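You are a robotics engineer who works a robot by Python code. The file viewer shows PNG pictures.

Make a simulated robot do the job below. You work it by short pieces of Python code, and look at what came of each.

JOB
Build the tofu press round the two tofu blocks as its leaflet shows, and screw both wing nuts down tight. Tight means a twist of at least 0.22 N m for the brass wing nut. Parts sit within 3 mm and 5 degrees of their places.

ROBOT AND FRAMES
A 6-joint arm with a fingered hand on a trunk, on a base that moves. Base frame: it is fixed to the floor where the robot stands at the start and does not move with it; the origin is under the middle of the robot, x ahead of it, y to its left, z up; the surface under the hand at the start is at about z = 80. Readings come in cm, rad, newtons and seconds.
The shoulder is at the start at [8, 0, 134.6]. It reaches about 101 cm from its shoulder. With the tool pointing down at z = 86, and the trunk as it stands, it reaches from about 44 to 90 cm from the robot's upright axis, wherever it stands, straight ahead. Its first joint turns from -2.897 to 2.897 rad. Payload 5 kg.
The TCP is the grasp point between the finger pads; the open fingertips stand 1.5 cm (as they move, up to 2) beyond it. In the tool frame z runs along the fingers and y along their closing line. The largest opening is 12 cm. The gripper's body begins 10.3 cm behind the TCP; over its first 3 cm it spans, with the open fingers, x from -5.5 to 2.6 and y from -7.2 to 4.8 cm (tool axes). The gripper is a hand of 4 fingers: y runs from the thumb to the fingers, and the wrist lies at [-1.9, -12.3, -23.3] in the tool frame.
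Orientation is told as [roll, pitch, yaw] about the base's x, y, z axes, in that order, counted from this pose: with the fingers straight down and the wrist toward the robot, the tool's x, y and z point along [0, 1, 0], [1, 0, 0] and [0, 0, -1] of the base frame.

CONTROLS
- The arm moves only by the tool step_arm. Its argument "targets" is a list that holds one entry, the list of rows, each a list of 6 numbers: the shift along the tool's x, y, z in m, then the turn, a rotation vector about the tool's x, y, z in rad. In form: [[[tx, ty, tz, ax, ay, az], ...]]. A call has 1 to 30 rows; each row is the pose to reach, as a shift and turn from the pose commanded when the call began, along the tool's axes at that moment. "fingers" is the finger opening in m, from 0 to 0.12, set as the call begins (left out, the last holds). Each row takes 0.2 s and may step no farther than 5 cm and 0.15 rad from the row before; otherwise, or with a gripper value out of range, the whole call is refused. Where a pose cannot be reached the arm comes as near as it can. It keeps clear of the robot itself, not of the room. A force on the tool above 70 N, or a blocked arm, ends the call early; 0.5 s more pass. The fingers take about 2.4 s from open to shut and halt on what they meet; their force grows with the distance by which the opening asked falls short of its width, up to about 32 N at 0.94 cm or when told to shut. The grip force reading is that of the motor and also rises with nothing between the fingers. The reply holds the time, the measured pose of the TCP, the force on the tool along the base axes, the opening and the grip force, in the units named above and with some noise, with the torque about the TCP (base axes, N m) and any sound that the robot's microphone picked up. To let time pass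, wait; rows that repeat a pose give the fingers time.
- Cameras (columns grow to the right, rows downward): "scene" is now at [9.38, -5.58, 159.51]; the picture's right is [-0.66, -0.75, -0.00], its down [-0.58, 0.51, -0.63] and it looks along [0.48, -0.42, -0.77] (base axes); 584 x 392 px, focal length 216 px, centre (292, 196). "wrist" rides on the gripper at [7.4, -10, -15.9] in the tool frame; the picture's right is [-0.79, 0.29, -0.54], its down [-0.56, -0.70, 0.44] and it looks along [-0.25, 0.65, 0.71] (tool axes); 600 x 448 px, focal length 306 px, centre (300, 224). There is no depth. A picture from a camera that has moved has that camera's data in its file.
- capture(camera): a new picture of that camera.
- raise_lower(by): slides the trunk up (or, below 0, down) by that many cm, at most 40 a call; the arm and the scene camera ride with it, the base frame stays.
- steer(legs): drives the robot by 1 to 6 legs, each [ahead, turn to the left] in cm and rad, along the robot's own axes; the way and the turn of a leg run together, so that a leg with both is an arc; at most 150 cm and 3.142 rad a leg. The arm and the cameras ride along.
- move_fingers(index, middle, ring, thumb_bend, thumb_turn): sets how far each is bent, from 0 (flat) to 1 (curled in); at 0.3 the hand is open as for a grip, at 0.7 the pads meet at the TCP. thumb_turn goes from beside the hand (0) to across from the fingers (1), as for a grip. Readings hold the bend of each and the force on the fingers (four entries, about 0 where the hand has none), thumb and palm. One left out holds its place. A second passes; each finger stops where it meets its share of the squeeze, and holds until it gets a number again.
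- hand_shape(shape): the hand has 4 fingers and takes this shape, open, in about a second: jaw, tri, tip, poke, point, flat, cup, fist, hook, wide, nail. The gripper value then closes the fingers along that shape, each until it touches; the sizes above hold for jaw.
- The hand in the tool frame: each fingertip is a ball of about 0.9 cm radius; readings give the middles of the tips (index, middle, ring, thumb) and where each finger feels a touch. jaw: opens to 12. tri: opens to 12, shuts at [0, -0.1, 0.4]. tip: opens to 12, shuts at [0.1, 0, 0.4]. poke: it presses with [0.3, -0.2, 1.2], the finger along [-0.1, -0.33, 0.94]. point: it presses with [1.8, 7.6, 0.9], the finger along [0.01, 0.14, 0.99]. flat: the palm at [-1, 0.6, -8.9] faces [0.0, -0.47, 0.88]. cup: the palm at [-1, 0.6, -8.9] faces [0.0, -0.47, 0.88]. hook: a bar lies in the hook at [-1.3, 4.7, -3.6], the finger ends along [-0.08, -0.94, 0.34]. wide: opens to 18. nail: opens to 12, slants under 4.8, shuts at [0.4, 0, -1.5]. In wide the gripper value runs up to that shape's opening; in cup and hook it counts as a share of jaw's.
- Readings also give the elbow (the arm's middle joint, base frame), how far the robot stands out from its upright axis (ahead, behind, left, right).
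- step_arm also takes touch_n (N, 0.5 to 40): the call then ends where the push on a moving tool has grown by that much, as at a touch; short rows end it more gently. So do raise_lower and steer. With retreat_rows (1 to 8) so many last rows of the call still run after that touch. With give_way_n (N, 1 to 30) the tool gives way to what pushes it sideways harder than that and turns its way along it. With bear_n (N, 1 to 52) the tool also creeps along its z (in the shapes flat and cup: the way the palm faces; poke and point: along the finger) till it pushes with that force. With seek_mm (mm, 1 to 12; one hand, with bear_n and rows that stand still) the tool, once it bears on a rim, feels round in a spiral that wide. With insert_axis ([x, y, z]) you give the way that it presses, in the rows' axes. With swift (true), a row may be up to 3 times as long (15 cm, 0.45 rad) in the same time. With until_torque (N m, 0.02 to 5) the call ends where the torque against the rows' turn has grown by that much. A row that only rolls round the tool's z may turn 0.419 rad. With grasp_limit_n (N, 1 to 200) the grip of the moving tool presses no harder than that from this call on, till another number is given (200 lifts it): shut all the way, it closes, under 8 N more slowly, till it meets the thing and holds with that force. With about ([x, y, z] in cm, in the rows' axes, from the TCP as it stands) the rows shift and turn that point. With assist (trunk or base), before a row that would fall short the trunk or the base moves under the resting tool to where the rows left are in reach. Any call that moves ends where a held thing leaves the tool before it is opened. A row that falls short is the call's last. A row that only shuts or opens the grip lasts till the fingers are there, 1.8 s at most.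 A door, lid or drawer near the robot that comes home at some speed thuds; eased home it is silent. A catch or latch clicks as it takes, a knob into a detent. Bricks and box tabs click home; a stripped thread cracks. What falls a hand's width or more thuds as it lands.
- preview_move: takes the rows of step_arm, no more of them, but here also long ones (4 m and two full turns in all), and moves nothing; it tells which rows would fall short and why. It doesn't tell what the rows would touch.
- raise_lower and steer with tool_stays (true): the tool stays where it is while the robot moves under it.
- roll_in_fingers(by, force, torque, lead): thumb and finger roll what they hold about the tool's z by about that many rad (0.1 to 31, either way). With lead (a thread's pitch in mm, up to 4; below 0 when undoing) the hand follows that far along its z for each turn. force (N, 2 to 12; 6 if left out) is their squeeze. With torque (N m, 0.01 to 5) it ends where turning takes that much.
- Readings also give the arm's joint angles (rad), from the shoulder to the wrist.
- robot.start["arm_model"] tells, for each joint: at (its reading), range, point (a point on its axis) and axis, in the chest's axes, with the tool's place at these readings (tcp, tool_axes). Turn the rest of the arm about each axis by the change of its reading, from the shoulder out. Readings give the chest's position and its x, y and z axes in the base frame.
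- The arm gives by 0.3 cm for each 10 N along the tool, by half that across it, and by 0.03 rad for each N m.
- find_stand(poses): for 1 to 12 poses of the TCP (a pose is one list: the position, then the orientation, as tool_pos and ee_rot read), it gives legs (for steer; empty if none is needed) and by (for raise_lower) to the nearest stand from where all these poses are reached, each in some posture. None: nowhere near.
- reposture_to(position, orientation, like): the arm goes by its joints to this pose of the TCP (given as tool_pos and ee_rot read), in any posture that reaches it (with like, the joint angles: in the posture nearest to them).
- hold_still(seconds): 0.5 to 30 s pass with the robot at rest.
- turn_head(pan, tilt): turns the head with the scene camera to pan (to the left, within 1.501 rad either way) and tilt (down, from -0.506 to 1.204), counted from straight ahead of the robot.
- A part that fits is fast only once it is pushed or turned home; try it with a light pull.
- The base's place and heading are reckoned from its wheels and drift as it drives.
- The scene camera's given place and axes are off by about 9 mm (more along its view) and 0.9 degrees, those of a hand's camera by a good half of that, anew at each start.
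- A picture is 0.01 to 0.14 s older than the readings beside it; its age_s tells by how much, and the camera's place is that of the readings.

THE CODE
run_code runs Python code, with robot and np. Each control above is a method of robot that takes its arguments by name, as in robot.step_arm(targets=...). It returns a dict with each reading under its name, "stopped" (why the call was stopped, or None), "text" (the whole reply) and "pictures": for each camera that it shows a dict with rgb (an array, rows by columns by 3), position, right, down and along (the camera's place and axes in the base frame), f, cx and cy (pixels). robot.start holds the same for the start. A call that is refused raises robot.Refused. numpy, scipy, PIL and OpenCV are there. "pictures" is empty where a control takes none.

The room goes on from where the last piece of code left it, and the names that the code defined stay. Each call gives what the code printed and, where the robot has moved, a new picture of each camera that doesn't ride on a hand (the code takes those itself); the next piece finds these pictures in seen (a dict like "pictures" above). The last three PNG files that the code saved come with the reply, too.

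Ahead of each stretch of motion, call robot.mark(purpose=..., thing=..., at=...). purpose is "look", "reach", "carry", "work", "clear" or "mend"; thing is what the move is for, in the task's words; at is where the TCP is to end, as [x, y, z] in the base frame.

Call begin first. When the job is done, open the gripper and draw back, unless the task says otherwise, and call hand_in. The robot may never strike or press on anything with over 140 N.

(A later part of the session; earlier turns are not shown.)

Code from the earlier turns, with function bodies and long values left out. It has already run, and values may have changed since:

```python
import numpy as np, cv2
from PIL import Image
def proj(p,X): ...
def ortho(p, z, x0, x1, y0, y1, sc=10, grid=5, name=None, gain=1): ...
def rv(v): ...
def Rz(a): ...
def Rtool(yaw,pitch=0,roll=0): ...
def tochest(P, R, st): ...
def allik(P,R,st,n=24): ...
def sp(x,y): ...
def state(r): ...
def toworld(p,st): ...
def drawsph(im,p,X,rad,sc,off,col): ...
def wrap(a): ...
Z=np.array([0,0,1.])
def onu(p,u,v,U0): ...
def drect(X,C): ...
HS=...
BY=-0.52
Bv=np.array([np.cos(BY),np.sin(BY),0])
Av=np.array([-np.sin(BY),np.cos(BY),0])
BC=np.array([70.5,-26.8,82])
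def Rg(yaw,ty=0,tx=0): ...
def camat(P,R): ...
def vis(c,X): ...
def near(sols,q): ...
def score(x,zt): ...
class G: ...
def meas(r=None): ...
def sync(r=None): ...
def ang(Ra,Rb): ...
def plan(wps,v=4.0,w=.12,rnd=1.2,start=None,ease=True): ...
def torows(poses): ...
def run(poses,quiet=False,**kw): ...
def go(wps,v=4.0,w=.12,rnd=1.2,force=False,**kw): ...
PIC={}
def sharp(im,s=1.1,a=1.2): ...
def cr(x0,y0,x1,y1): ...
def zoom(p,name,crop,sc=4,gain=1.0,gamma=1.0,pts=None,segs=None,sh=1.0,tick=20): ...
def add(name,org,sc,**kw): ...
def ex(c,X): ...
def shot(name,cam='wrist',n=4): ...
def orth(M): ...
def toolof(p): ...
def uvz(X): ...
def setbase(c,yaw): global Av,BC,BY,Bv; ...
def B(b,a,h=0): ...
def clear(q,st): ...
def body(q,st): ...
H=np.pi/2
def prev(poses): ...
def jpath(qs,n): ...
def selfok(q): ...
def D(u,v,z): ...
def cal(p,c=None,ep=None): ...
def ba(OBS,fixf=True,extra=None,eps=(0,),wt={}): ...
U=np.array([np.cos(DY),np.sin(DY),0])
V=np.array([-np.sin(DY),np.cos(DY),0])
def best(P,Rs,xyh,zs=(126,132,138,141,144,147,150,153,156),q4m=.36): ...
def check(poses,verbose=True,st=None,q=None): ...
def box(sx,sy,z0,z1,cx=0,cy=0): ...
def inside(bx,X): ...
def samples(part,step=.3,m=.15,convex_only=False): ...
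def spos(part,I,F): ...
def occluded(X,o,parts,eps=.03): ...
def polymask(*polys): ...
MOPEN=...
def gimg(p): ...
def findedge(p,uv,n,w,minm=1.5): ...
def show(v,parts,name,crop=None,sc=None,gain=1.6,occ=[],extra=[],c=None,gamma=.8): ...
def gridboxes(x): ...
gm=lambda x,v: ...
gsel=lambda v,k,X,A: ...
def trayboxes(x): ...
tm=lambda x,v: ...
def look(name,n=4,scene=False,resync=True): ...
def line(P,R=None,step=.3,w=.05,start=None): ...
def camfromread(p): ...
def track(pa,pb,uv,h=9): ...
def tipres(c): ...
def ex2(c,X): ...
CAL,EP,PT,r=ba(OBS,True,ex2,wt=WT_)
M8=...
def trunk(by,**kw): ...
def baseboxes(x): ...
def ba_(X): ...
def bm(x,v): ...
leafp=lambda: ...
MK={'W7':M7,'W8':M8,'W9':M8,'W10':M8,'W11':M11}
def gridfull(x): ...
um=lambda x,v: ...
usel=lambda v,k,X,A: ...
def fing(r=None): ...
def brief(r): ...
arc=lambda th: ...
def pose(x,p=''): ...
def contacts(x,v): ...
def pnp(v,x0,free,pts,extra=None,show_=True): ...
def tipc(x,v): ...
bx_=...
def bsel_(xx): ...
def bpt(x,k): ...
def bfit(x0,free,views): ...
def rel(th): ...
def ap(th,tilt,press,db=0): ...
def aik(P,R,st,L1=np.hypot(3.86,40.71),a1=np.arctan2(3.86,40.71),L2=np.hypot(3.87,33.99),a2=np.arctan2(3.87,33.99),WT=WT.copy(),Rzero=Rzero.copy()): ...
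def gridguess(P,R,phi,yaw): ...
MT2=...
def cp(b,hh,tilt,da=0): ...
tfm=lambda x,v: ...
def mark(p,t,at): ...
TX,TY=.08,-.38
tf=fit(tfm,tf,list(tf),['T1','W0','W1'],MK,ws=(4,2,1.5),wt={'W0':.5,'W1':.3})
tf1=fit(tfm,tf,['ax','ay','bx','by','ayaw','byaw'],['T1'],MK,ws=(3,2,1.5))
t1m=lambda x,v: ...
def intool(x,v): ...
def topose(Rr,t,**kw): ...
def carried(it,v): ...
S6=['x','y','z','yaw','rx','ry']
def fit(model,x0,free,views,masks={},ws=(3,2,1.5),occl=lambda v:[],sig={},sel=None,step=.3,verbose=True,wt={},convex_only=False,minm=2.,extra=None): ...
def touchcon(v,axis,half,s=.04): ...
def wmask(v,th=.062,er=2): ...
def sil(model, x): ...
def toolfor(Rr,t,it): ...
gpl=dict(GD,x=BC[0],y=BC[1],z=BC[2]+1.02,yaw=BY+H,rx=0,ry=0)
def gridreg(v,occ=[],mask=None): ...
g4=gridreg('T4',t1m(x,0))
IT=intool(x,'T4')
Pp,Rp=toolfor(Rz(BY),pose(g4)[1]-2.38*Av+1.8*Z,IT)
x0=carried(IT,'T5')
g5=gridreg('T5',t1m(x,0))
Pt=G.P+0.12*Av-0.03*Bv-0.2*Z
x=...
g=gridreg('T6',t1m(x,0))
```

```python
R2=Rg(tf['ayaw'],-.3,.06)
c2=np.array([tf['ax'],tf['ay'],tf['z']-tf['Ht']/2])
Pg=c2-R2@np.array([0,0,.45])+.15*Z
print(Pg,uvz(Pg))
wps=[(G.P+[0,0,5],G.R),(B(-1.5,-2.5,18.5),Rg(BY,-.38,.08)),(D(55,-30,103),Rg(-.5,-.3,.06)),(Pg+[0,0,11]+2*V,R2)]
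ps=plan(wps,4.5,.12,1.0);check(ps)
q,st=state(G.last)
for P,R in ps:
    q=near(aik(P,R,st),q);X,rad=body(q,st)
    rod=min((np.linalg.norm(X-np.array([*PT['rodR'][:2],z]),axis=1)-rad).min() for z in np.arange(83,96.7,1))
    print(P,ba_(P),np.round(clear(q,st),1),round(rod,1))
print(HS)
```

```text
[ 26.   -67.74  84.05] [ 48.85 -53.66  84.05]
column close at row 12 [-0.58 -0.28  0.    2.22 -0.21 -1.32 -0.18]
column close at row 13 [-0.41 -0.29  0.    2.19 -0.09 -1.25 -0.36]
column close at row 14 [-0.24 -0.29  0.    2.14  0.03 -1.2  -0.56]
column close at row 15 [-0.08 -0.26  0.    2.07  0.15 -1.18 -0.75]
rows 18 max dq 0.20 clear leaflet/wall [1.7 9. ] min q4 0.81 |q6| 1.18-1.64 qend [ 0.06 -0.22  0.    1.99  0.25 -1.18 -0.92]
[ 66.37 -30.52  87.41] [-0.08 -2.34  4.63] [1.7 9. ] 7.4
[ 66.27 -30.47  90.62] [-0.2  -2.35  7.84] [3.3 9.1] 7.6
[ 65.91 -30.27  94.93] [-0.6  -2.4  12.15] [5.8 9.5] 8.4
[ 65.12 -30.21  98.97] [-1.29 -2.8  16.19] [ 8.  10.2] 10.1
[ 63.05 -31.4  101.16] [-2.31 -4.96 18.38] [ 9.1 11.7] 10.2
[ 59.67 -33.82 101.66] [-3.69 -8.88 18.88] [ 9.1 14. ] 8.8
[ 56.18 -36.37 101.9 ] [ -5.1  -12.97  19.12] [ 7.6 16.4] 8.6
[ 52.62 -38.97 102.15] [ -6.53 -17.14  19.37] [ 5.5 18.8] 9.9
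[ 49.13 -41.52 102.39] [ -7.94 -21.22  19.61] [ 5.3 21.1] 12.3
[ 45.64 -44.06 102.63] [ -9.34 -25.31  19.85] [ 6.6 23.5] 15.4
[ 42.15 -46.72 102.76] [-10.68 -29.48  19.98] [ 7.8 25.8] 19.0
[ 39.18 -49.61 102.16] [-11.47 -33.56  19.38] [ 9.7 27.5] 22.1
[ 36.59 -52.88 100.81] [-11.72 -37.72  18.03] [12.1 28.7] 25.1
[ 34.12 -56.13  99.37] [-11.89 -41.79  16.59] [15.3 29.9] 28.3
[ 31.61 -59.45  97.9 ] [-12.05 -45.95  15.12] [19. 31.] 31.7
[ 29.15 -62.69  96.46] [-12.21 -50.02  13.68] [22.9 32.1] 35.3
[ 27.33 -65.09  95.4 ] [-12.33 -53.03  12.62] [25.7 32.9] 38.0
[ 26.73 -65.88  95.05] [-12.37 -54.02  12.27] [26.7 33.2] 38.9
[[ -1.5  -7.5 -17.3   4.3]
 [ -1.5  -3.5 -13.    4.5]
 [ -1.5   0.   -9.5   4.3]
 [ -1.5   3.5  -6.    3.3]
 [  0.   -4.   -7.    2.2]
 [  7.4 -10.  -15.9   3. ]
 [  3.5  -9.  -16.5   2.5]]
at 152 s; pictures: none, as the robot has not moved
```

```python
def rodclear(ps,q=None,st=None):
    q_,st_=state(G.last);q=q_ if q is None else q;st=st_ if st is None else st;m=[99,99];mt=99
    for P,R in ps:
        q=near(aik(P,R,st),q)
        if q is None: return None
        X,rad=body(q,st)
        T=P+np.array([[1,7,.5],[-1,7,.5],[0,-7,.3],[0,0,1.]])@R.T
        X=np.r_[X,T];rad=np.r_[rad,[1.]*4]
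        for i,k in enumerate(('rodR','rodL')):
            m[i]=min(m[i],min((np.linalg.norm(X-np.array([*PT[k][:2],z]),axis=1)-rad).min() for z in np.arange(83,96.7,1))-.4)
    return np.round(m,1)
print(uvz(B(0,0)),uvz(PT['rodR']))
wps=[(G.P+[0,0,5],G.R),(B(-1.0,-2.5,18),Rg(BY,-.38,.08)),(D(66,-20,101),Rg(-.55,-.3,.06)),(D(60,-36,96),Rg(-.45,-.3,.06))]
ps=plan(wps,4.5,.12,1.0);check(ps);print(rodclear(ps))
q,st=state(G.last)
for P,R in ps: q=near(aik(P,R,st),q)
ps2=plan([(Pg+[0,0,7]+1.5*U,R2),(Pg+[0,0,4],R2)],4.5,.12,1.0,start=ps[-1]);check(ps2,q=q)
for P,R in ps+ps2: print(uvz(P),end=' ')
```

```text
[73.56 -2.06 82.78] [ 70.83 -13.59  96.59]
rows 13 max dq 0.18 clear leaflet/wall [1.7 9. ] min q4 0.82 |q6| 1.20-1.60 qend [-0.61 -0.14  0.    1.95 -0.23 -1.2  -0.14]
[3.2 6.7]
rows 8 max dq 0.17 clear leaflet/wall [ 8.9 22.5] min q4 1.76 |q6| 1.00-1.19 qend [ 0.1  -0.18  0.    1.76  0.31 -1.   -1.03]
[72.93 -4.31 87.5 ] [72.84 -4.31 90.8 ] [72.54 -4.29 95.3 ] [71.93 -4.88 99.05] [ 70.76  -7.52 100.76] [ 69.21 -11.58 100.88] [ 67.6  -15.79 100.94] [ 66.05 -19.88 100.68] [ 64.51 -23.98  99.76] [ 63.02 -27.96  98.51] [ 61.49 -32.02  97.24] [ 60.38 -34.97  96.32] [ 60. -36.  96.] [ 59.55 -36.82  95.77] [ 58.22 -39.25  95.09] [ 56.31 -42.76  94.11] [ 54.38 -46.29  93.11] [ 52.49 -49.74  92.15] [ 50.59 -52.49  90.57] [ 49.28 -53.63  88.89] [ 48.85 -53.66  88.05]
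at 152 s; pictures: none, as the robot has not moved
```

```python
mark('clear','first tofu block',G.P+[0,0,5])
G.P=G.P+[0,0,.05]
r=run([(G.P,G.R)]*2,fingers=.108)
print(r['fingertips'])
ps=plan(wps,4.5,.12,1.0)
assert check(ps)
run(ps[:2],quiet=True)
look('T7')
show('T7',t1m(dict(x=B(0,-2.38)[0],y=B(0,-2.38)[1],z=B(0,0,2.83)[2],yaw=BY),0)+um(gpl,0),'a.png')
```

```text
t 154.7 pos [66.38, -30.42, 86.55] rot [-0.386, 0.062, -0.629] F [0.3, -0.3, 0.0] M [0.0, 0.0, -0.02] w 10.73 ff [0.0, 0.0, 0.0, 0.0, 0.1, 0.0] q [-1.337, 0.527, 0.0, 0.761, -0.717, -1.206, 0.937] z 155.92
  >> mean force: [-0.12, -0.15, 0.19]
[[1.14, 6.34, 0.49], [-1.2, 6.32, 0.5], [-3.31, -0.93, -6.57], [0.01, -6.41, 0.28]]
rows 13 max dq 0.18 clear leaflet/wall [1.7 9. ] min q4 0.82 |q6| 1.20-1.60 qend [-0.61 -0.14  0.    1.95 -0.23 -1.2  -0.14]
T7 cam [ 66.18 -30.58  90.67] [-0.3845, 0.0627, -0.6281] read [66.3, -30.55, 90.69] [-0.384, 0.061, -0.629] w 10.73 tips [[1.14, 6.34, 0.49], [-1.2, 6.32, 0.5], [-3.31, -0.93, -6.57], [0.01, -6.41, 0.28]] ff [0.0, 0.1, 0.0, 0.0, 0.0, 0.0] meanF [-0.19, -0.04, -0.03] M [0.01, 0.0, -0.04]
at 156 s; pictures: scene, a.png
```

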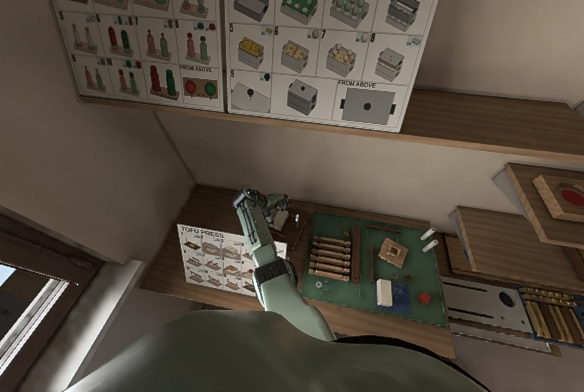

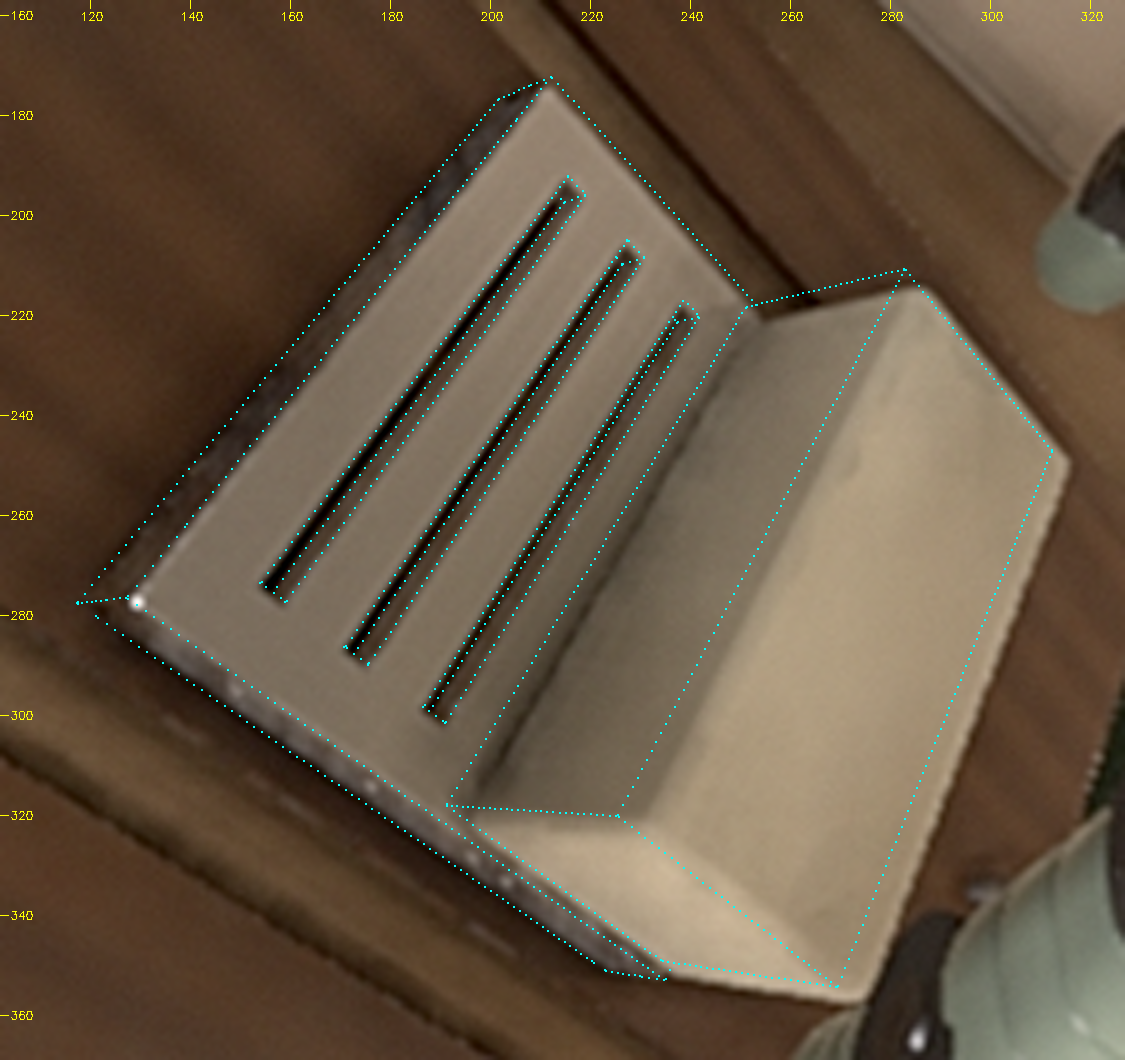

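```python
MK['T7']=MT2|M8
MK['T7']=MOPEN
c=B(0,-2.7,2.83)
tmz=lambda x,v:[(*pose(x),[box(x['L'],x['Wd'],0,x['Ht'])])]
x0=dict(x=c[0],y=c[1],z=BC[2]+1.02,yaw=BY,L=9.2,Wd=4.44,Ht=3.61)
m=np.zeros((448,600),bool);m[335:,275:]=True;MK['T7']=m
g=gridreg('T7',tmz(x0,0),m)
x=fit(tmz,x0,['x','y','yaw','L'],['T7'],MK,ws=(4,3,2,1.5));print(ba_(pose(x)[1]),x['yaw']-BY)
x2=fit(tmz,x,['x','y','yaw','L','Wd','Ht'],['T7'],MK,ws=(3,2,1.5));print(ba_(pose(x2)[1]),x2['yaw']-BY)
x3=fit(tmz,x,['x','y','z','yaw','L'],['T7'],MK,ws=(3,2,1.5));print(ba_(pose(x3)[1]),x3['yaw']-BY)
show('T7',tmz(x,0)+um(g,0),'a.png');show('T7',tmz(x2,0),'b.png')
zoom(PIC['T7'],'c.png',(110,160,330,370),5,1.8,.8)
```

```text
x=67.726(0.027) y=-28.644(0.021) yaw=0.961(0.005) {'T7': (239, 0.17)}
grid seen at [-0.05 -0.03  1.02] -0.0004
x=66.229(0.036) y=-30.942(0.036) yaw=-0.609(0.009) L=9.444(0.078) {'T7': (150, 0.29)}
[ 0.04 -2.77  1.02] 0.0002852873351580909
x=66.184(0.033) y=-31.090(0.066) yaw=-0.601(0.008) L=9.494(0.089) Wd=4.706(0.068) Ht=3.549(0.065) {'T7': (155, 0.12)}
[ 0.09 -2.91  1.02] 0.007698894272313406
x=66.150(0.034) y=-30.615(0.148) z=84.218(0.148) yaw=-0.607(0.009) L=9.137(0.126) {'T7': (160, 0.29)}
[-0.21 -2.54  1.44] 0.0015113359468821308
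at 156 s; pictures: a.png, b.png, c.png
```

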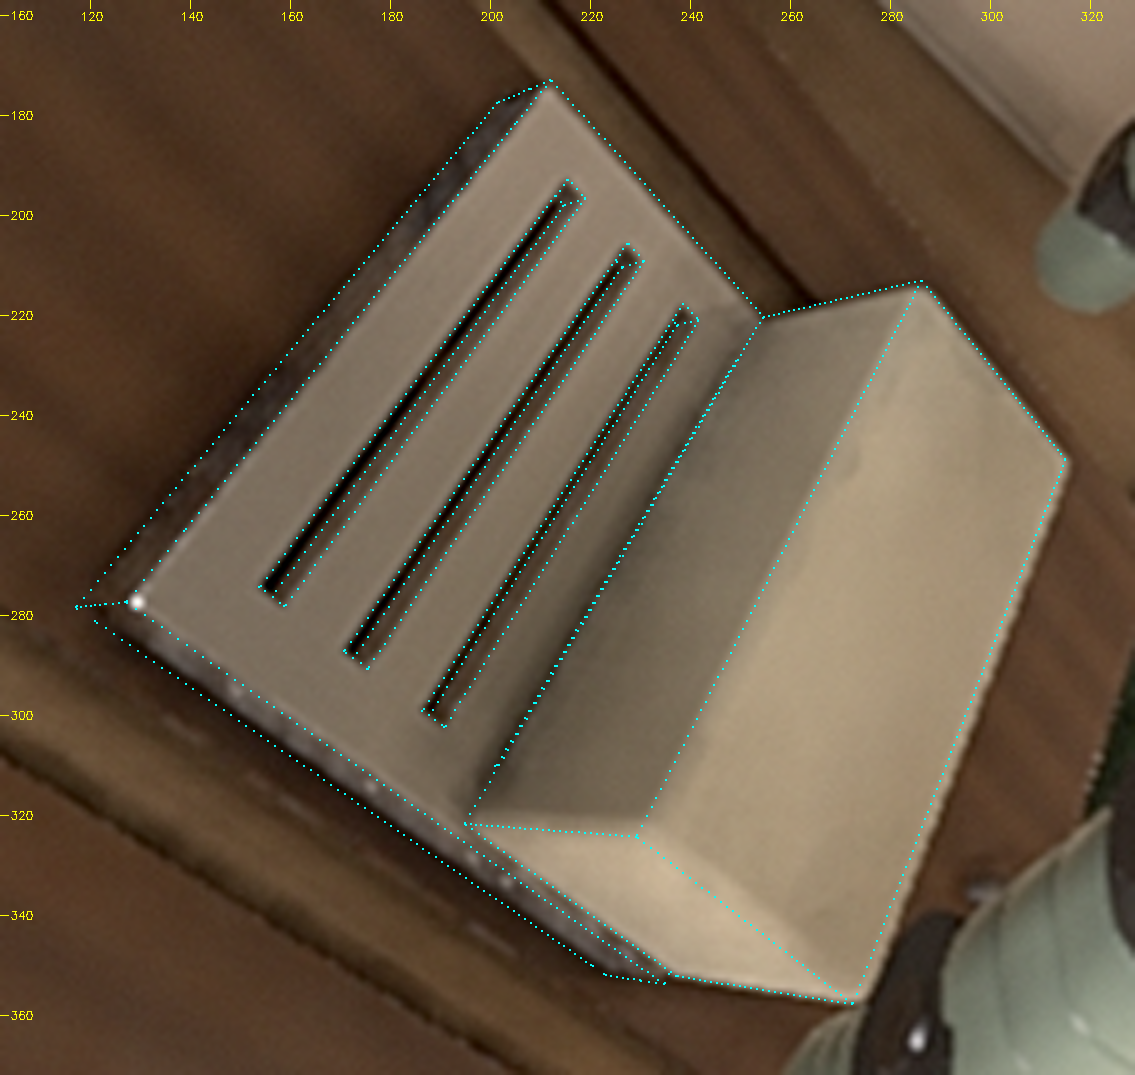

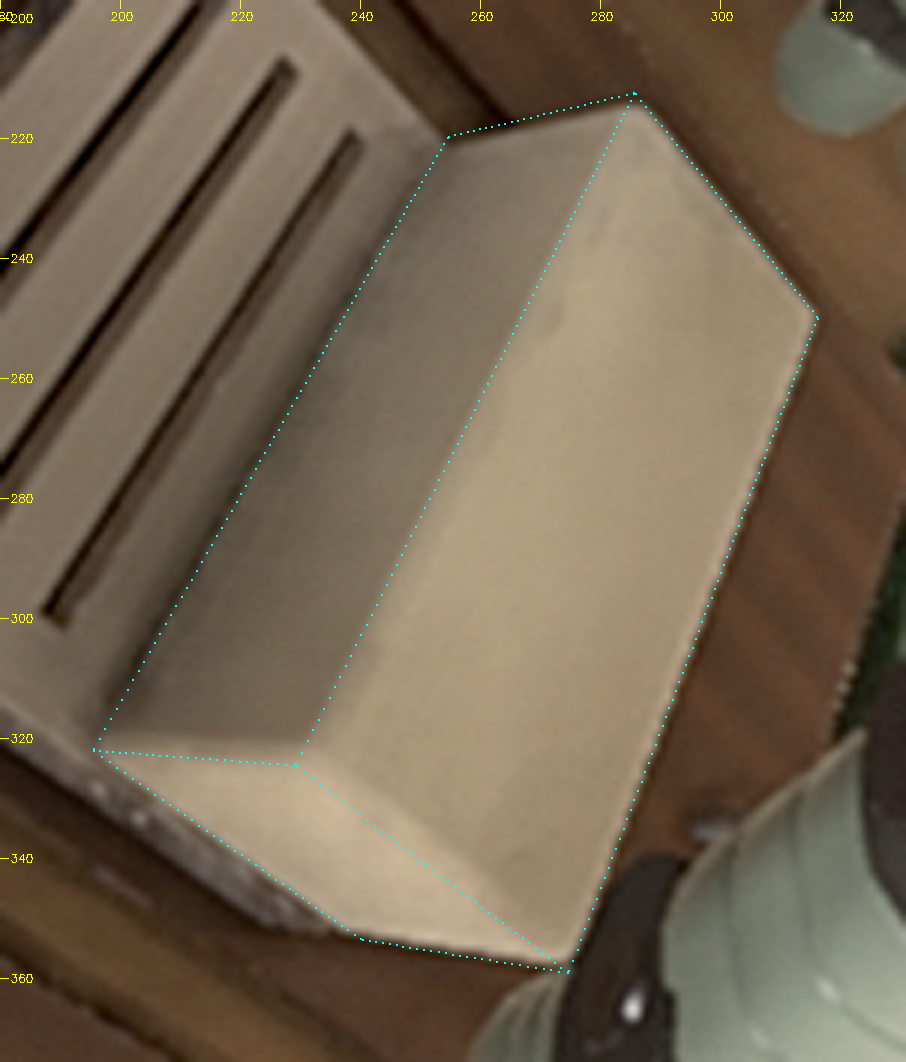

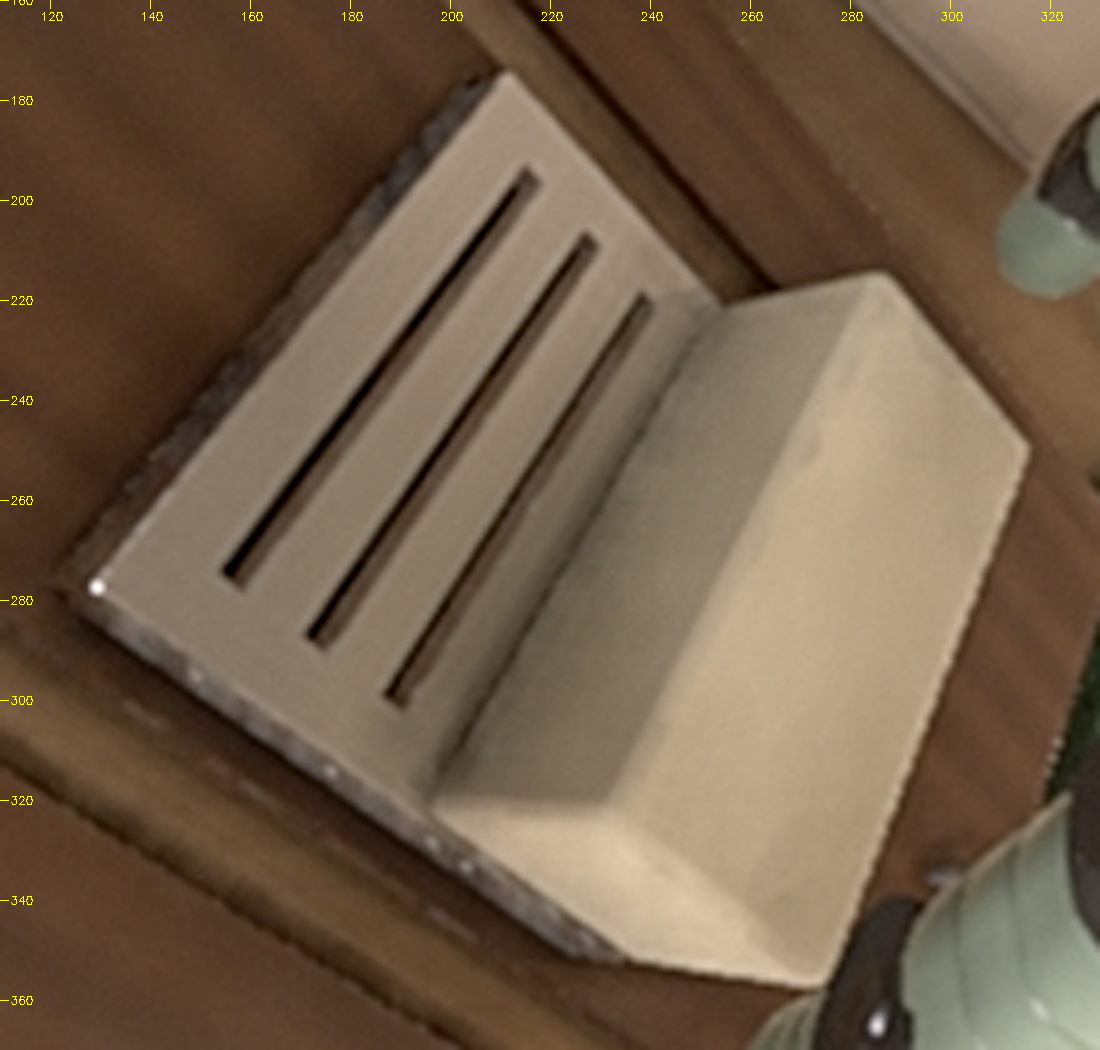

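```python
R1=Rg(BY,-.38,.08)
cT=B(.05,-2.75,2.83)
Pg1=cT-R1@np.array([0,0,.45])+.2*Z
print(ba_(Pg1))
mark('mend','first tofu block',Pg1)
ps=plan([(Pg1,R1)],2.0,.1,.6);assert check(ps)
run(ps,quiet=True)
r=run([(G.P,G.R)]*2,fingers=0.08,grasp_limit_n=7)
look('T8')
MK['T8']=MT2|M8
xa=fit(tmz,x,['x','y','yaw'],['T8'],MK,ws=(3,2,1.5));print(ba_(pose(xa)[1]),xa['yaw']-BY)
g=gridreg('T8',tmz(xa,0))
show('T8',tmz(xa,0)+um(g,0),'a.png');print(G.last['touch'])
```

```text
[ 0.09 -2.58  3.45]
rows 4 max dq 0.09 clear leaflet/wall [1.4 8.8] min q4 0.74 |q6| 1.20-1.32 qend [-1.33  0.54  0.    0.74 -0.71 -1.2   0.94]
t 158.7 pos [66.44, -30.79, 86.34] rot [-0.379, 0.072, -0.638] F [0.7, -0.9, -0.5] M [-0.04, 0.03, 0.0] w 9.15 ff [2.8, 3.4, 0.0, 0.0, 5.7, 0.1] q [-1.326, 0.538, 0.0, 0.747, -0.703, -1.201, 0.934] z 155.84
  >> mean force: [-0.11, 0.14, 0.17]
  >> touch: [[1.12, 4.72, 0.62], [-1.12, 4.77, 0.49], -, [0.16, -4.73, -0.11]]
T8 cam [ 66.62 -30.82  86.31] [-0.378, 0.0766, -0.6378] read [66.44, -30.78, 86.35] [-0.379, 0.074, -0.638] w 9.22 tips [[1.05, 5.51, 0.51], [-1.09, 5.53, 0.52], [-3.29, -0.55, -7.74], [-0.05, -5.5, 0.4]] ff [2.7, 3.5, 0.0, 0.0, 5.8, 0.0] meanF [0.16, -0.28, 0.03] M [0.0, 0.0, 0.02]
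x=66.343(0.039) y=-30.917(0.038) yaw=-0.611(0.012) {'T8': (74, 0.3)}
[ 0.12 -2.68  1.02] -0.0019979038827169227
x=67.828(0.031) y=-28.576(0.023) yaw=0.959(0.006) {'T8': (246, 0.24)}
grid seen at [-0.    0.09  1.02] -0.0032
[[1.05, 4.79, 0.56], [-1.11, 4.75, 0.51], None, [0.08, -4.72, -0.1]]
at 159 s; pictures: scene, a.png
```

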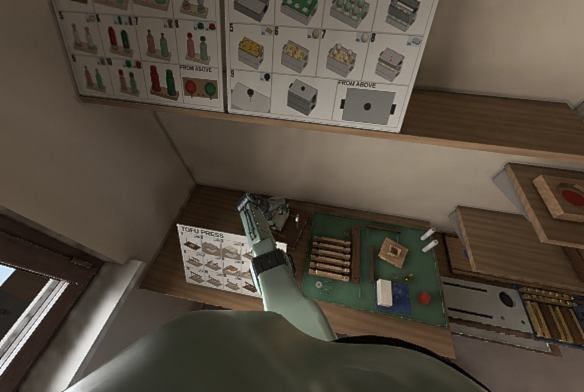

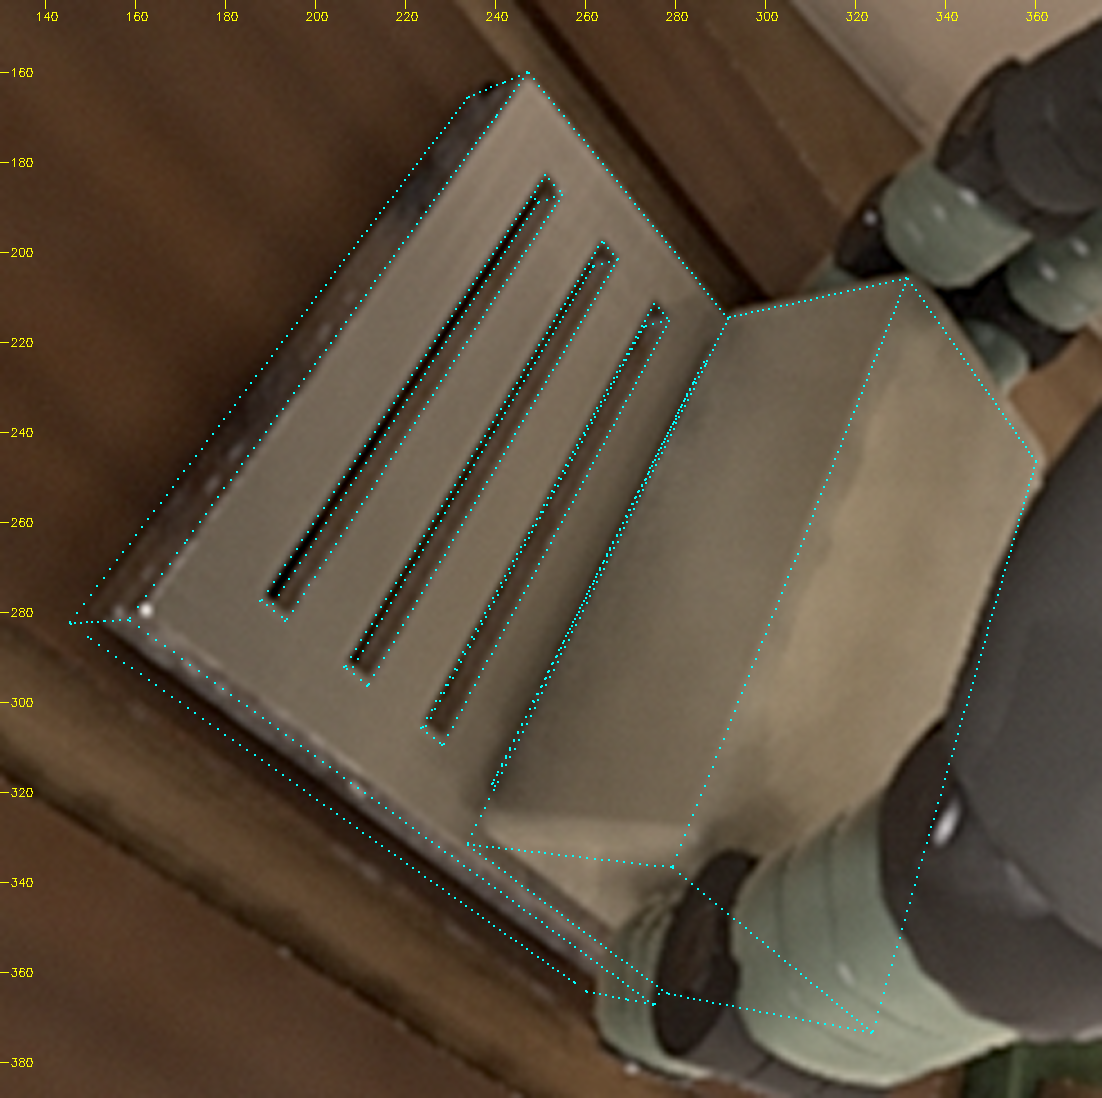

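```python
P0=G.P.copy()
Pt=P0+.36*Av-.14*Bv
mark('mend','first tofu block',Pt)
ps=line(P0+.3*Z,step=.2)+line(Pt+.3*Z,step=.2,start=(P0+.3*Z,G.R))+line(Pt+.02*Z,step=.1,start=(Pt+.3*Z,G.R))
r=run(ps)
look('T9')
def grid6(v,occ=[],mask=None):
    m=dict(MK);m[v]=MT2|M8 if mask is None else mask
    g=fit(um,gpl,['x','y','z','yaw'],[v],m,ws=(3,2,1.5,1.2),occl=lambda v:occ,sel=lambda v,k,X,A:X[:,2]>-.01);print('grid seen at',ba_(pose(g)[1]),round(g['yaw']-H-BY,4));return g
MK['T9']=MT2|M8
c=B(0,-2.4);x0=dict(xa,x=c[0],y=c[1],L=9.3)
g=grid6('T9',tmz(x0,0));x0['z']=g['z']
xb=fit(tmz,x0,['x','y','yaw','L'],['T9'],MK,ws=(4,3,2,1.5));print(ba_(pose(xb)[1])-ba_(pose(g)[1]),xb['yaw']-BY)
show('T9',tmz(xb,0)+um(g,0),'a.png');print(G.last['touch'])
zoom(PIC['T9'],'c.png',(140,150,370,390),4.5,1.8,.8)
```

```text
t 160.8 pos [66.47, -30.49, 86.33] rot [-0.379, 0.074, -0.638] F [-1.5, -0.4, 1.8] M [-0.04, 0.04, -0.02] w 9.24 ff [2.5, 3.3, 0.0, 0.0, 6.3, 0.0] q [-1.332, 0.546, 0.0, 0.73, -0.703, -1.199, 0.942] z 155.84
  >> touch: [[1.06, 4.79, 0.56], [-1.14, 4.84, 0.48], -, [0.08, -4.7, -0.1]]
T9 cam [ 66.43 -30.42  86.34] [-0.3787, 0.0772, -0.6386] read [66.47, -30.49, 86.33] [-0.379, 0.074, -0.638] w 9.24 tips [[1.05, 5.51, 0.51], [-1.09, 5.53, 0.52], [-3.31, -0.5, -7.66], [-0.05, -5.5, 0.4]] ff [2.7, 3.4, 0.0, 0.0, 6.0, 0.0] meanF [-0.74, -0.26, 0.72] M [-0.02, -0.01, 0.0]
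x=67.706(0.022) y=-28.843(0.057) z=83.531(0.079) yaw=0.959(0.005) {'T9': (229, 0.17)}
grid seen at [ 0.05 -0.2   0.75] -0.0023
x=66.363(0.052) y=-30.649(0.096) yaw=-0.629(0.016) L=9.228(0.191) {'T9': (55, 0.31)}
[-0.07 -2.25  0.  ] -0.019938125040416588
[[1.08, 4.83, 0.57], [-1.02, 4.83, 0.49], None, [0.06, -4.68, -0.08]]
at 161 s; pictures: scene, a.png, c.png
```

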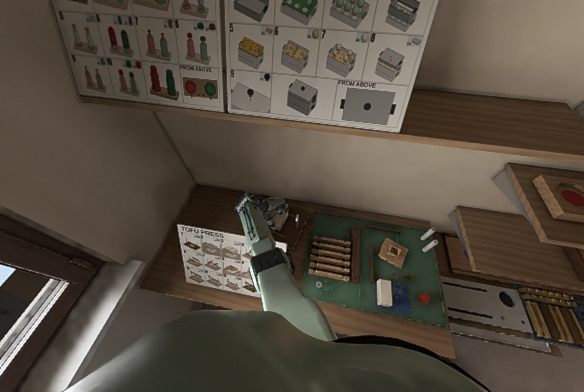

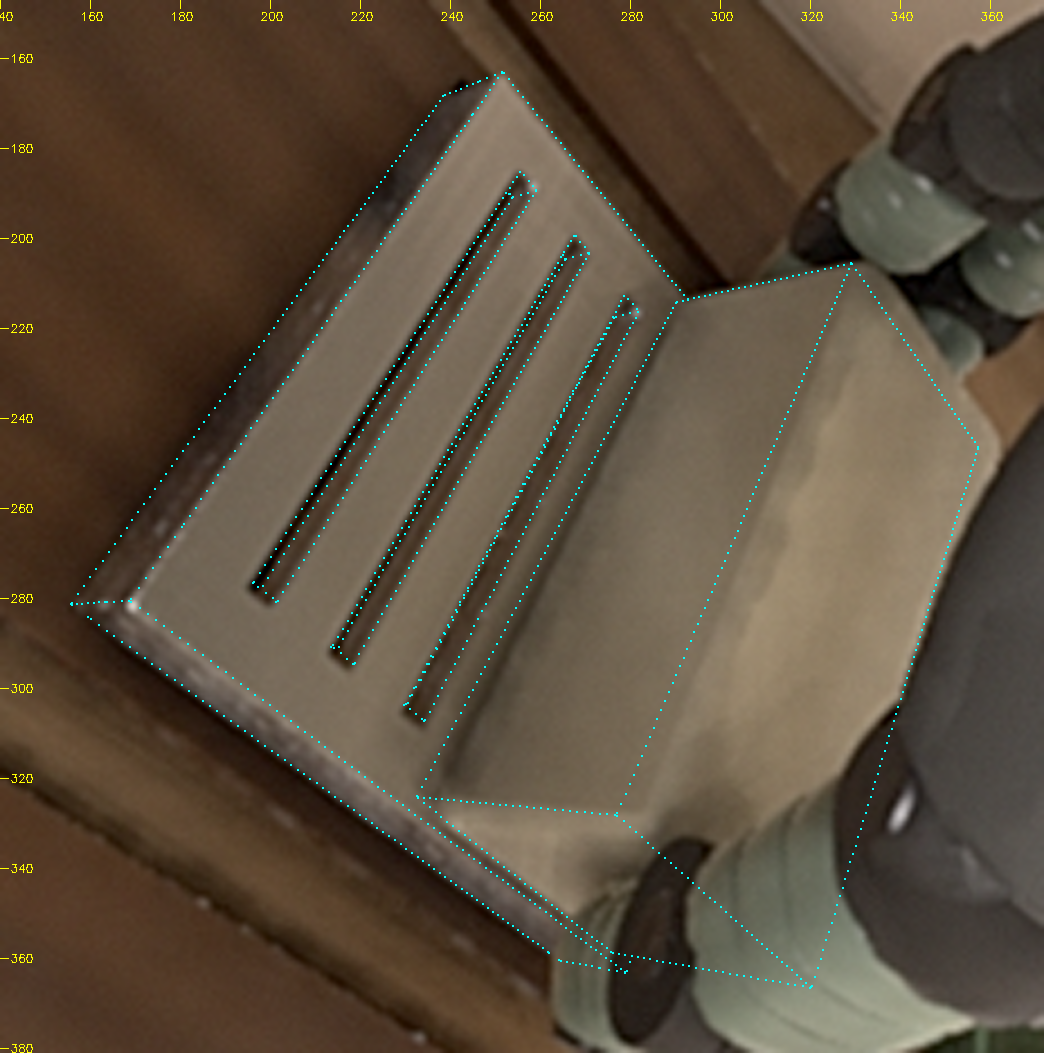

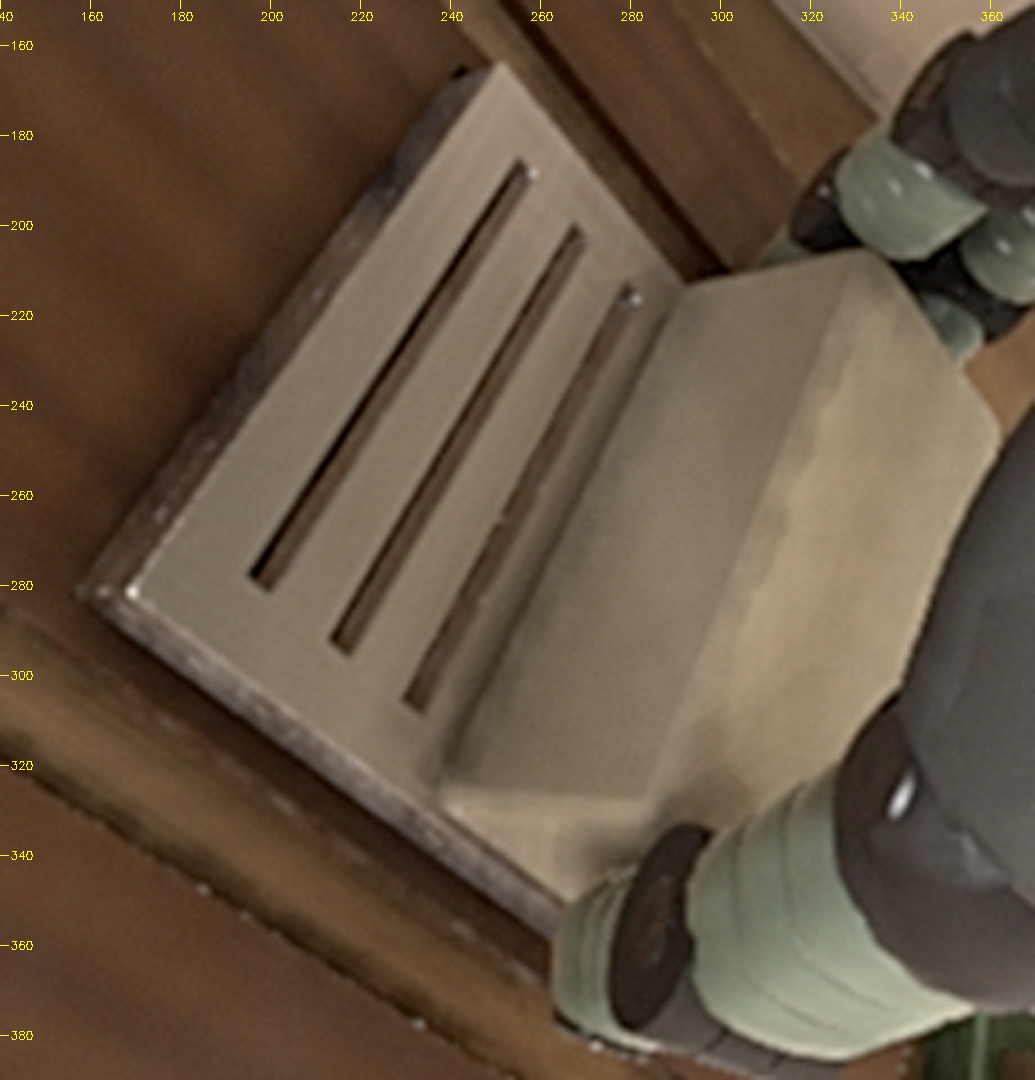

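```python
import matplotlib
matplotlib.use('Agg')
import matplotlib.pyplot as plt
def ortho(v,org,e1,e2,r1,r2,res=.02,gain=1.8,gamma=.8,c=None):
    cam=cal(PIC[v],c);s=np.arange(r1[0],r1[1],res);t=np.arange(r2[1],r2[0],-res)
    X=org+s[None,:,None]*e1+t[:,None,None]*e2;uv=proj(cam,X).astype(np.float32)-.5
    f=PIC[v]['rgbf'];f=f+.7*(f-cv2.GaussianBlur(f,(0,0),1.0))
    im=cv2.remap(f,uv[...,0],uv[...,1],cv2.INTER_CUBIC)
    return (255*np.clip(im*gain/255,0,1)**gamma).astype(np.uint8)
fig,ax=plt.subplots(1,3,figsize=(16,8))
for a_,v in zip(ax,['T7','T8','T9']):
    g=grid6(v,tmz(x0,0),MK[v]);Rr,t=pose(g)
    im=ortho(v,t,-Rr[:,0],-Rr[:,1],(-5.5,3),(-5.5,5.5));a_.imshow(im,extent=(-5.5,3,-5.5,5.5));a_.set_xticks(np.arange(-5,3.1,.5),minor=True);a_.set_yticks(np.arange(-5,5.1,.5),minor=True)
    a_.plot([0,0],[-5,5],'c:',lw=.6);a_.plot([-5,3],[4.7,4.7],'c:',lw=.6);a_.plot([-5,3],[-4.7,-4.7],'c:',lw=.6)
plt.tight_layout();plt.savefig('a.png',dpi=100);plt.close()
```

```text
Traceback (most recent call last):
  File "code88", line 1, in <module>
    import matplotlib
ModuleNotFoundError: No module named 'matplotlib'
at 161 s; pictures: none, as the robot has not moved
```

```python
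def ortho(v,org,e1,e2,r1,r2,res=.02,gain=1.8,gamma=.8,c=None,l1=[],l2=[],tick=1):
    cam=cal(PIC[v],c);s=np.arange(r1[0],r1[1],res);t=np.arange(r2[1],r2[0],-res)
    X=org+s[None,:,None]*e1+t[:,None,None]*e2;uv=proj(cam,X).astype(np.float32)-.5
    f=PIC[v]['rgbf'];f=f+.7*(f-cv2.GaussianBlur(f,(0,0),1.0))
    im=cv2.remap(f,uv[...,0],uv[...,1],cv2.INTER_CUBIC)
    im=np.ascontiguousarray((255*np.clip(im*gain/255,0,1)**gamma).astype(np.uint8))
    for x in l1:
        j=int(round((x-r1[0])/res))
        if 0<=j<im.shape[1]: im[::5,j]=(0,255,255)
    for y in l2:
        i=int(round((r2[1]-y)/res))
        if 0<=i<im.shape[0]: im[i,::5]=(0,255,255)
    for x in np.arange(np.ceil(r1[0]/tick)*tick,r1[1],tick):
        j=int(round((x-r1[0])/res));cv2.line(im,(j,0),(j,8),(255,255,0),1);cv2.putText(im,'%g'%round(x,2),(j-6,20),0,.38,(255,255,0),1)
    for y in np.arange(np.ceil(r2[0]/tick)*tick,r2[1],tick):
        i=int(round((r2[1]-y)/res));cv2.line(im,(0,i),(8,i),(255,255,0),1);cv2.putText(im,'%g'%round(y,2),(10,i+4),0,.38,(255,255,0),1)
    cv2.putText(im,v,(im.shape[1]-45,im.shape[0]-8),0,.5,(255,255,0),1)
    return im
def save(name,ims,axis=1):
    if not isinstance(ims,list): ims=[ims]
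    m=max(i.shape[1-axis] for i in ims)
    ims=[np.pad(i,((0,m-i.shape[0] if axis==1 else 4),(0,m-i.shape[1] if axis==0 else 4),(0,0))) for i in ims]
    Image.fromarray(np.concatenate(ims,axis)).save(name)
ims=[]
for v in ['T7','T8','T9']:
    g=grid6(v,tmz(x0,0),MK[v]);Rr,t=pose(g)
    ims.append(ortho(v,t,-Rr[:,0],-Rr[:,1],(-5.5,2.5),(-5.5,5.5),.016,l1=[0,-4.82],l2=[-4.7,4.7]))
save('a.png',ims)
```

```text
x=67.728(0.023) y=-28.738(0.055) z=83.627(0.092) yaw=0.961(0.005) {'T7': (238, 0.11)}
grid seen at [ 0.01 -0.1   0.85] -0.0007
x=67.912(0.022) y=-28.761(0.053) z=83.610(0.073) yaw=0.959(0.005) {'T8': (231, 0.19)}
grid seen at [ 0.17 -0.02  0.83] -0.0027
x=67.706(0.022) y=-28.843(0.057) z=83.531(0.079) yaw=0.959(0.005) {'T9': (229, 0.17)}
grid seen at [ 0.05 -0.2   0.75] -0.0023
at 161 s; pictures: a.png
```

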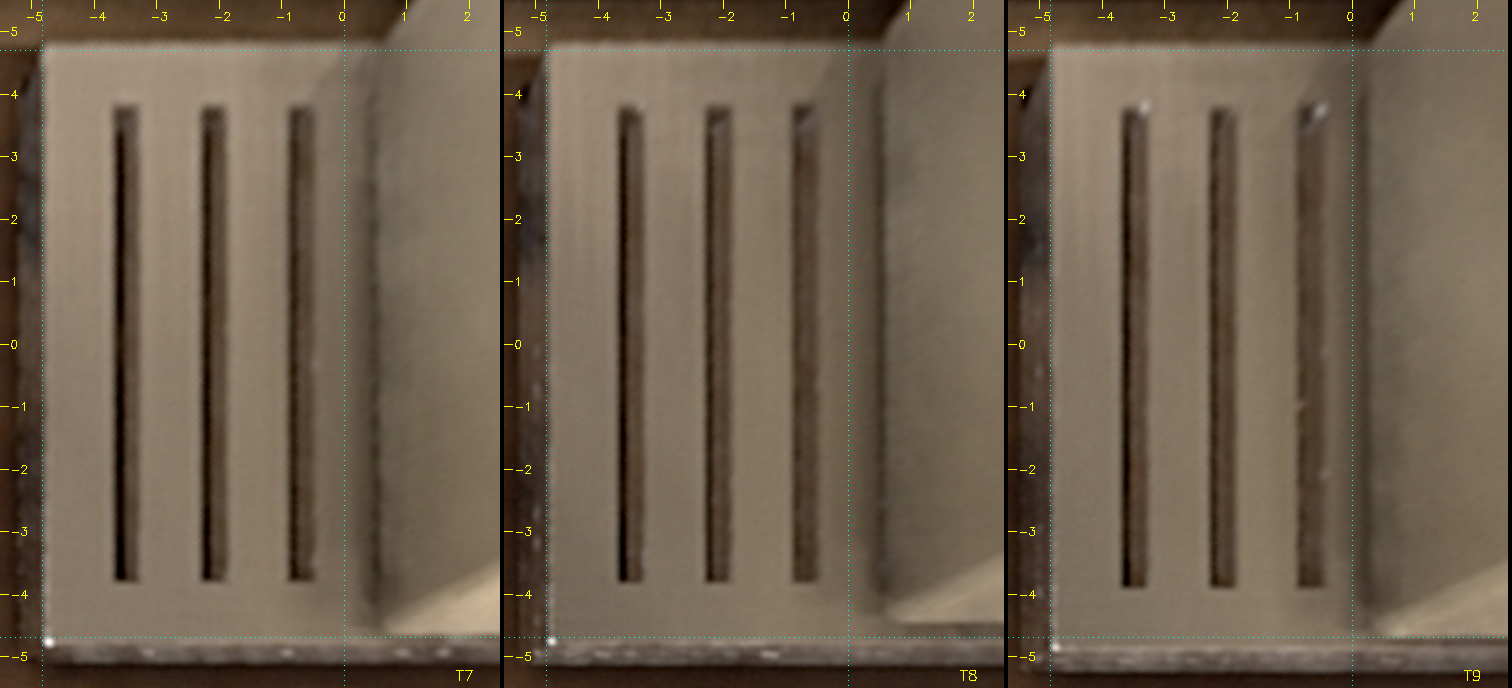

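```python
mark('clear','first tofu block',G.P+[0,0,5])
r=run([(G.P,G.R)]*2,fingers=.108,quiet=True)
wps=[(G.P+[0,0,5],G.R),(B(-1.0,-2.5,18),Rg(BY,-.38,.08)),(D(66,-20,101),Rg(-.55,-.3,.06)),(D(60,-36,96),Rg(-.45,-.3,.06))]
ps=plan(wps,4.5,.12,1.0)
assert check(ps)
run(ps[:3],quiet=True)
mark('reach','second tofu block',Pg)
run(ps[3:])
look('L1',scene=True)
zoom(PIC['L1'],'a.png',(0,0,600,448),2,1.5,.8)
```

```text
rows 13 max dq 0.18 clear leaflet/wall [2.  8.9] min q4 0.81 |q6| 1.21-1.60 qend [-0.61 -0.14  0.    1.96 -0.23 -1.21 -0.14]
t 166.6 pos [42.98, -55.39, 96.03] rot [-0.304, 0.057, -0.468] F [-0.6, 0.4, -0.2] M [0.0, 0.0, 0.02] w 10.8 ff [0.1, 0.0, 0.0, 0.1, 0.0, 0.0] q [-0.614, -0.138, 0.0, 1.955, -0.23, -1.204, -0.14] z 155.84
L1 cam [ 43.01 -55.5   96.06] [-0.3053, 0.0592, -0.467] read [42.97, -55.38, 96.02] [-0.304, 0.057, -0.468] w 10.8 tips [[1.03, 6.28, 0.5], [-1.12, 6.27, 0.46], [-3.36, -0.79, -6.49], [-0.02, -6.44, 0.39]] ff [0.0, 0.1, 0.0, 0.0, 0.0, 0.0] meanF [-0.1, -0.16, 0.23] M [0.03, -0.04, -0.01]
at 167 s; pictures: scene, a.png
```

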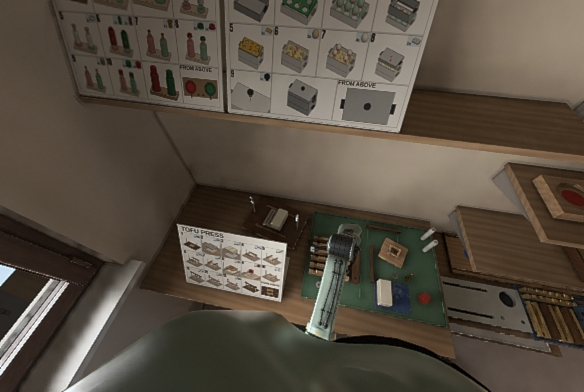

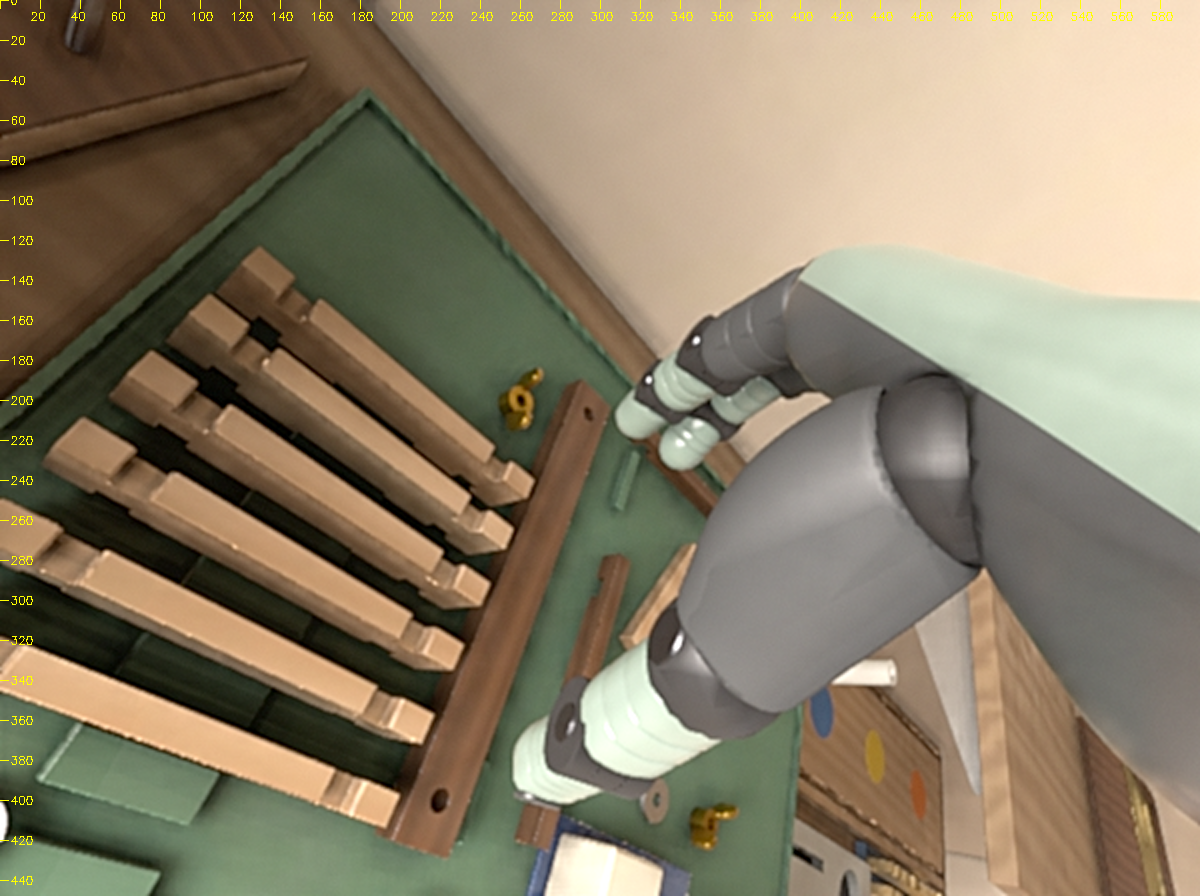

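```python
go([(Pg+[0,0,7]+1.5*U,R2),(Pg+[0,0,4],R2)],4.5,.12,1.0)
look('T10')
m=np.zeros((448,600),bool);MK['T10']=MT2|M8
x0=dict(x=c2[0],y=c2[1],z=tf['z']-tf['Ht'],yaw=tf['ayaw'],L=9.35,Wd=4.5,Ht=3.61)
xs=fit(tmz,x0,['x','y','yaw'],['T10'],MK,ws=(4,3,2,1.5));print(pose(xs)[1]-pose(x0)[1])
show('T10',tmz(xs,0),'a.png')
```

```text
rows 8 max dq 0.17 clear leaflet/wall [ 8.9 22.2] min q4 1.76 |q6| 1.00-1.20 qend [ 0.1  -0.18  0.    1.76  0.3  -1.   -1.03]
t 169.1 pos [26.16, -67.68, 87.94] rot [-0.299, 0.051, -0.394] F [-0.8, 0.2, 0.6] M [0.0, 0.0, 0.0] w 10.8 ff [0.0, 0.0, 0.0, 0.0, 0.0, 0.0] q [0.101, -0.183, 0.0, 1.758, 0.314, -0.988, -1.033] z 155.84
T10 cam [ 26.1  -67.67  87.87] [-0.2992, 0.0546, -0.3952] read [26.13, -67.65, 87.96] [-0.299, 0.051, -0.394] w 10.8 tips [[1.03, 6.28, 0.5], [-1.12, 6.27, 0.46], [-3.36, -0.79, -6.49], [-0.02, -6.44, 0.39]] ff [0.0, 0.0, 0.0, 0.0, 0.0, 0.0] meanF [-0.19, 0.02, 0.47] M [0.01, 0.02, 0.02]
x=26.019(0.029) y=-67.800(0.027) yaw=-0.367(0.009) {'T10': (138, 0.31)}
[0.09 0.06 0.  ]
at 170 s; pictures: scene, a.png
```

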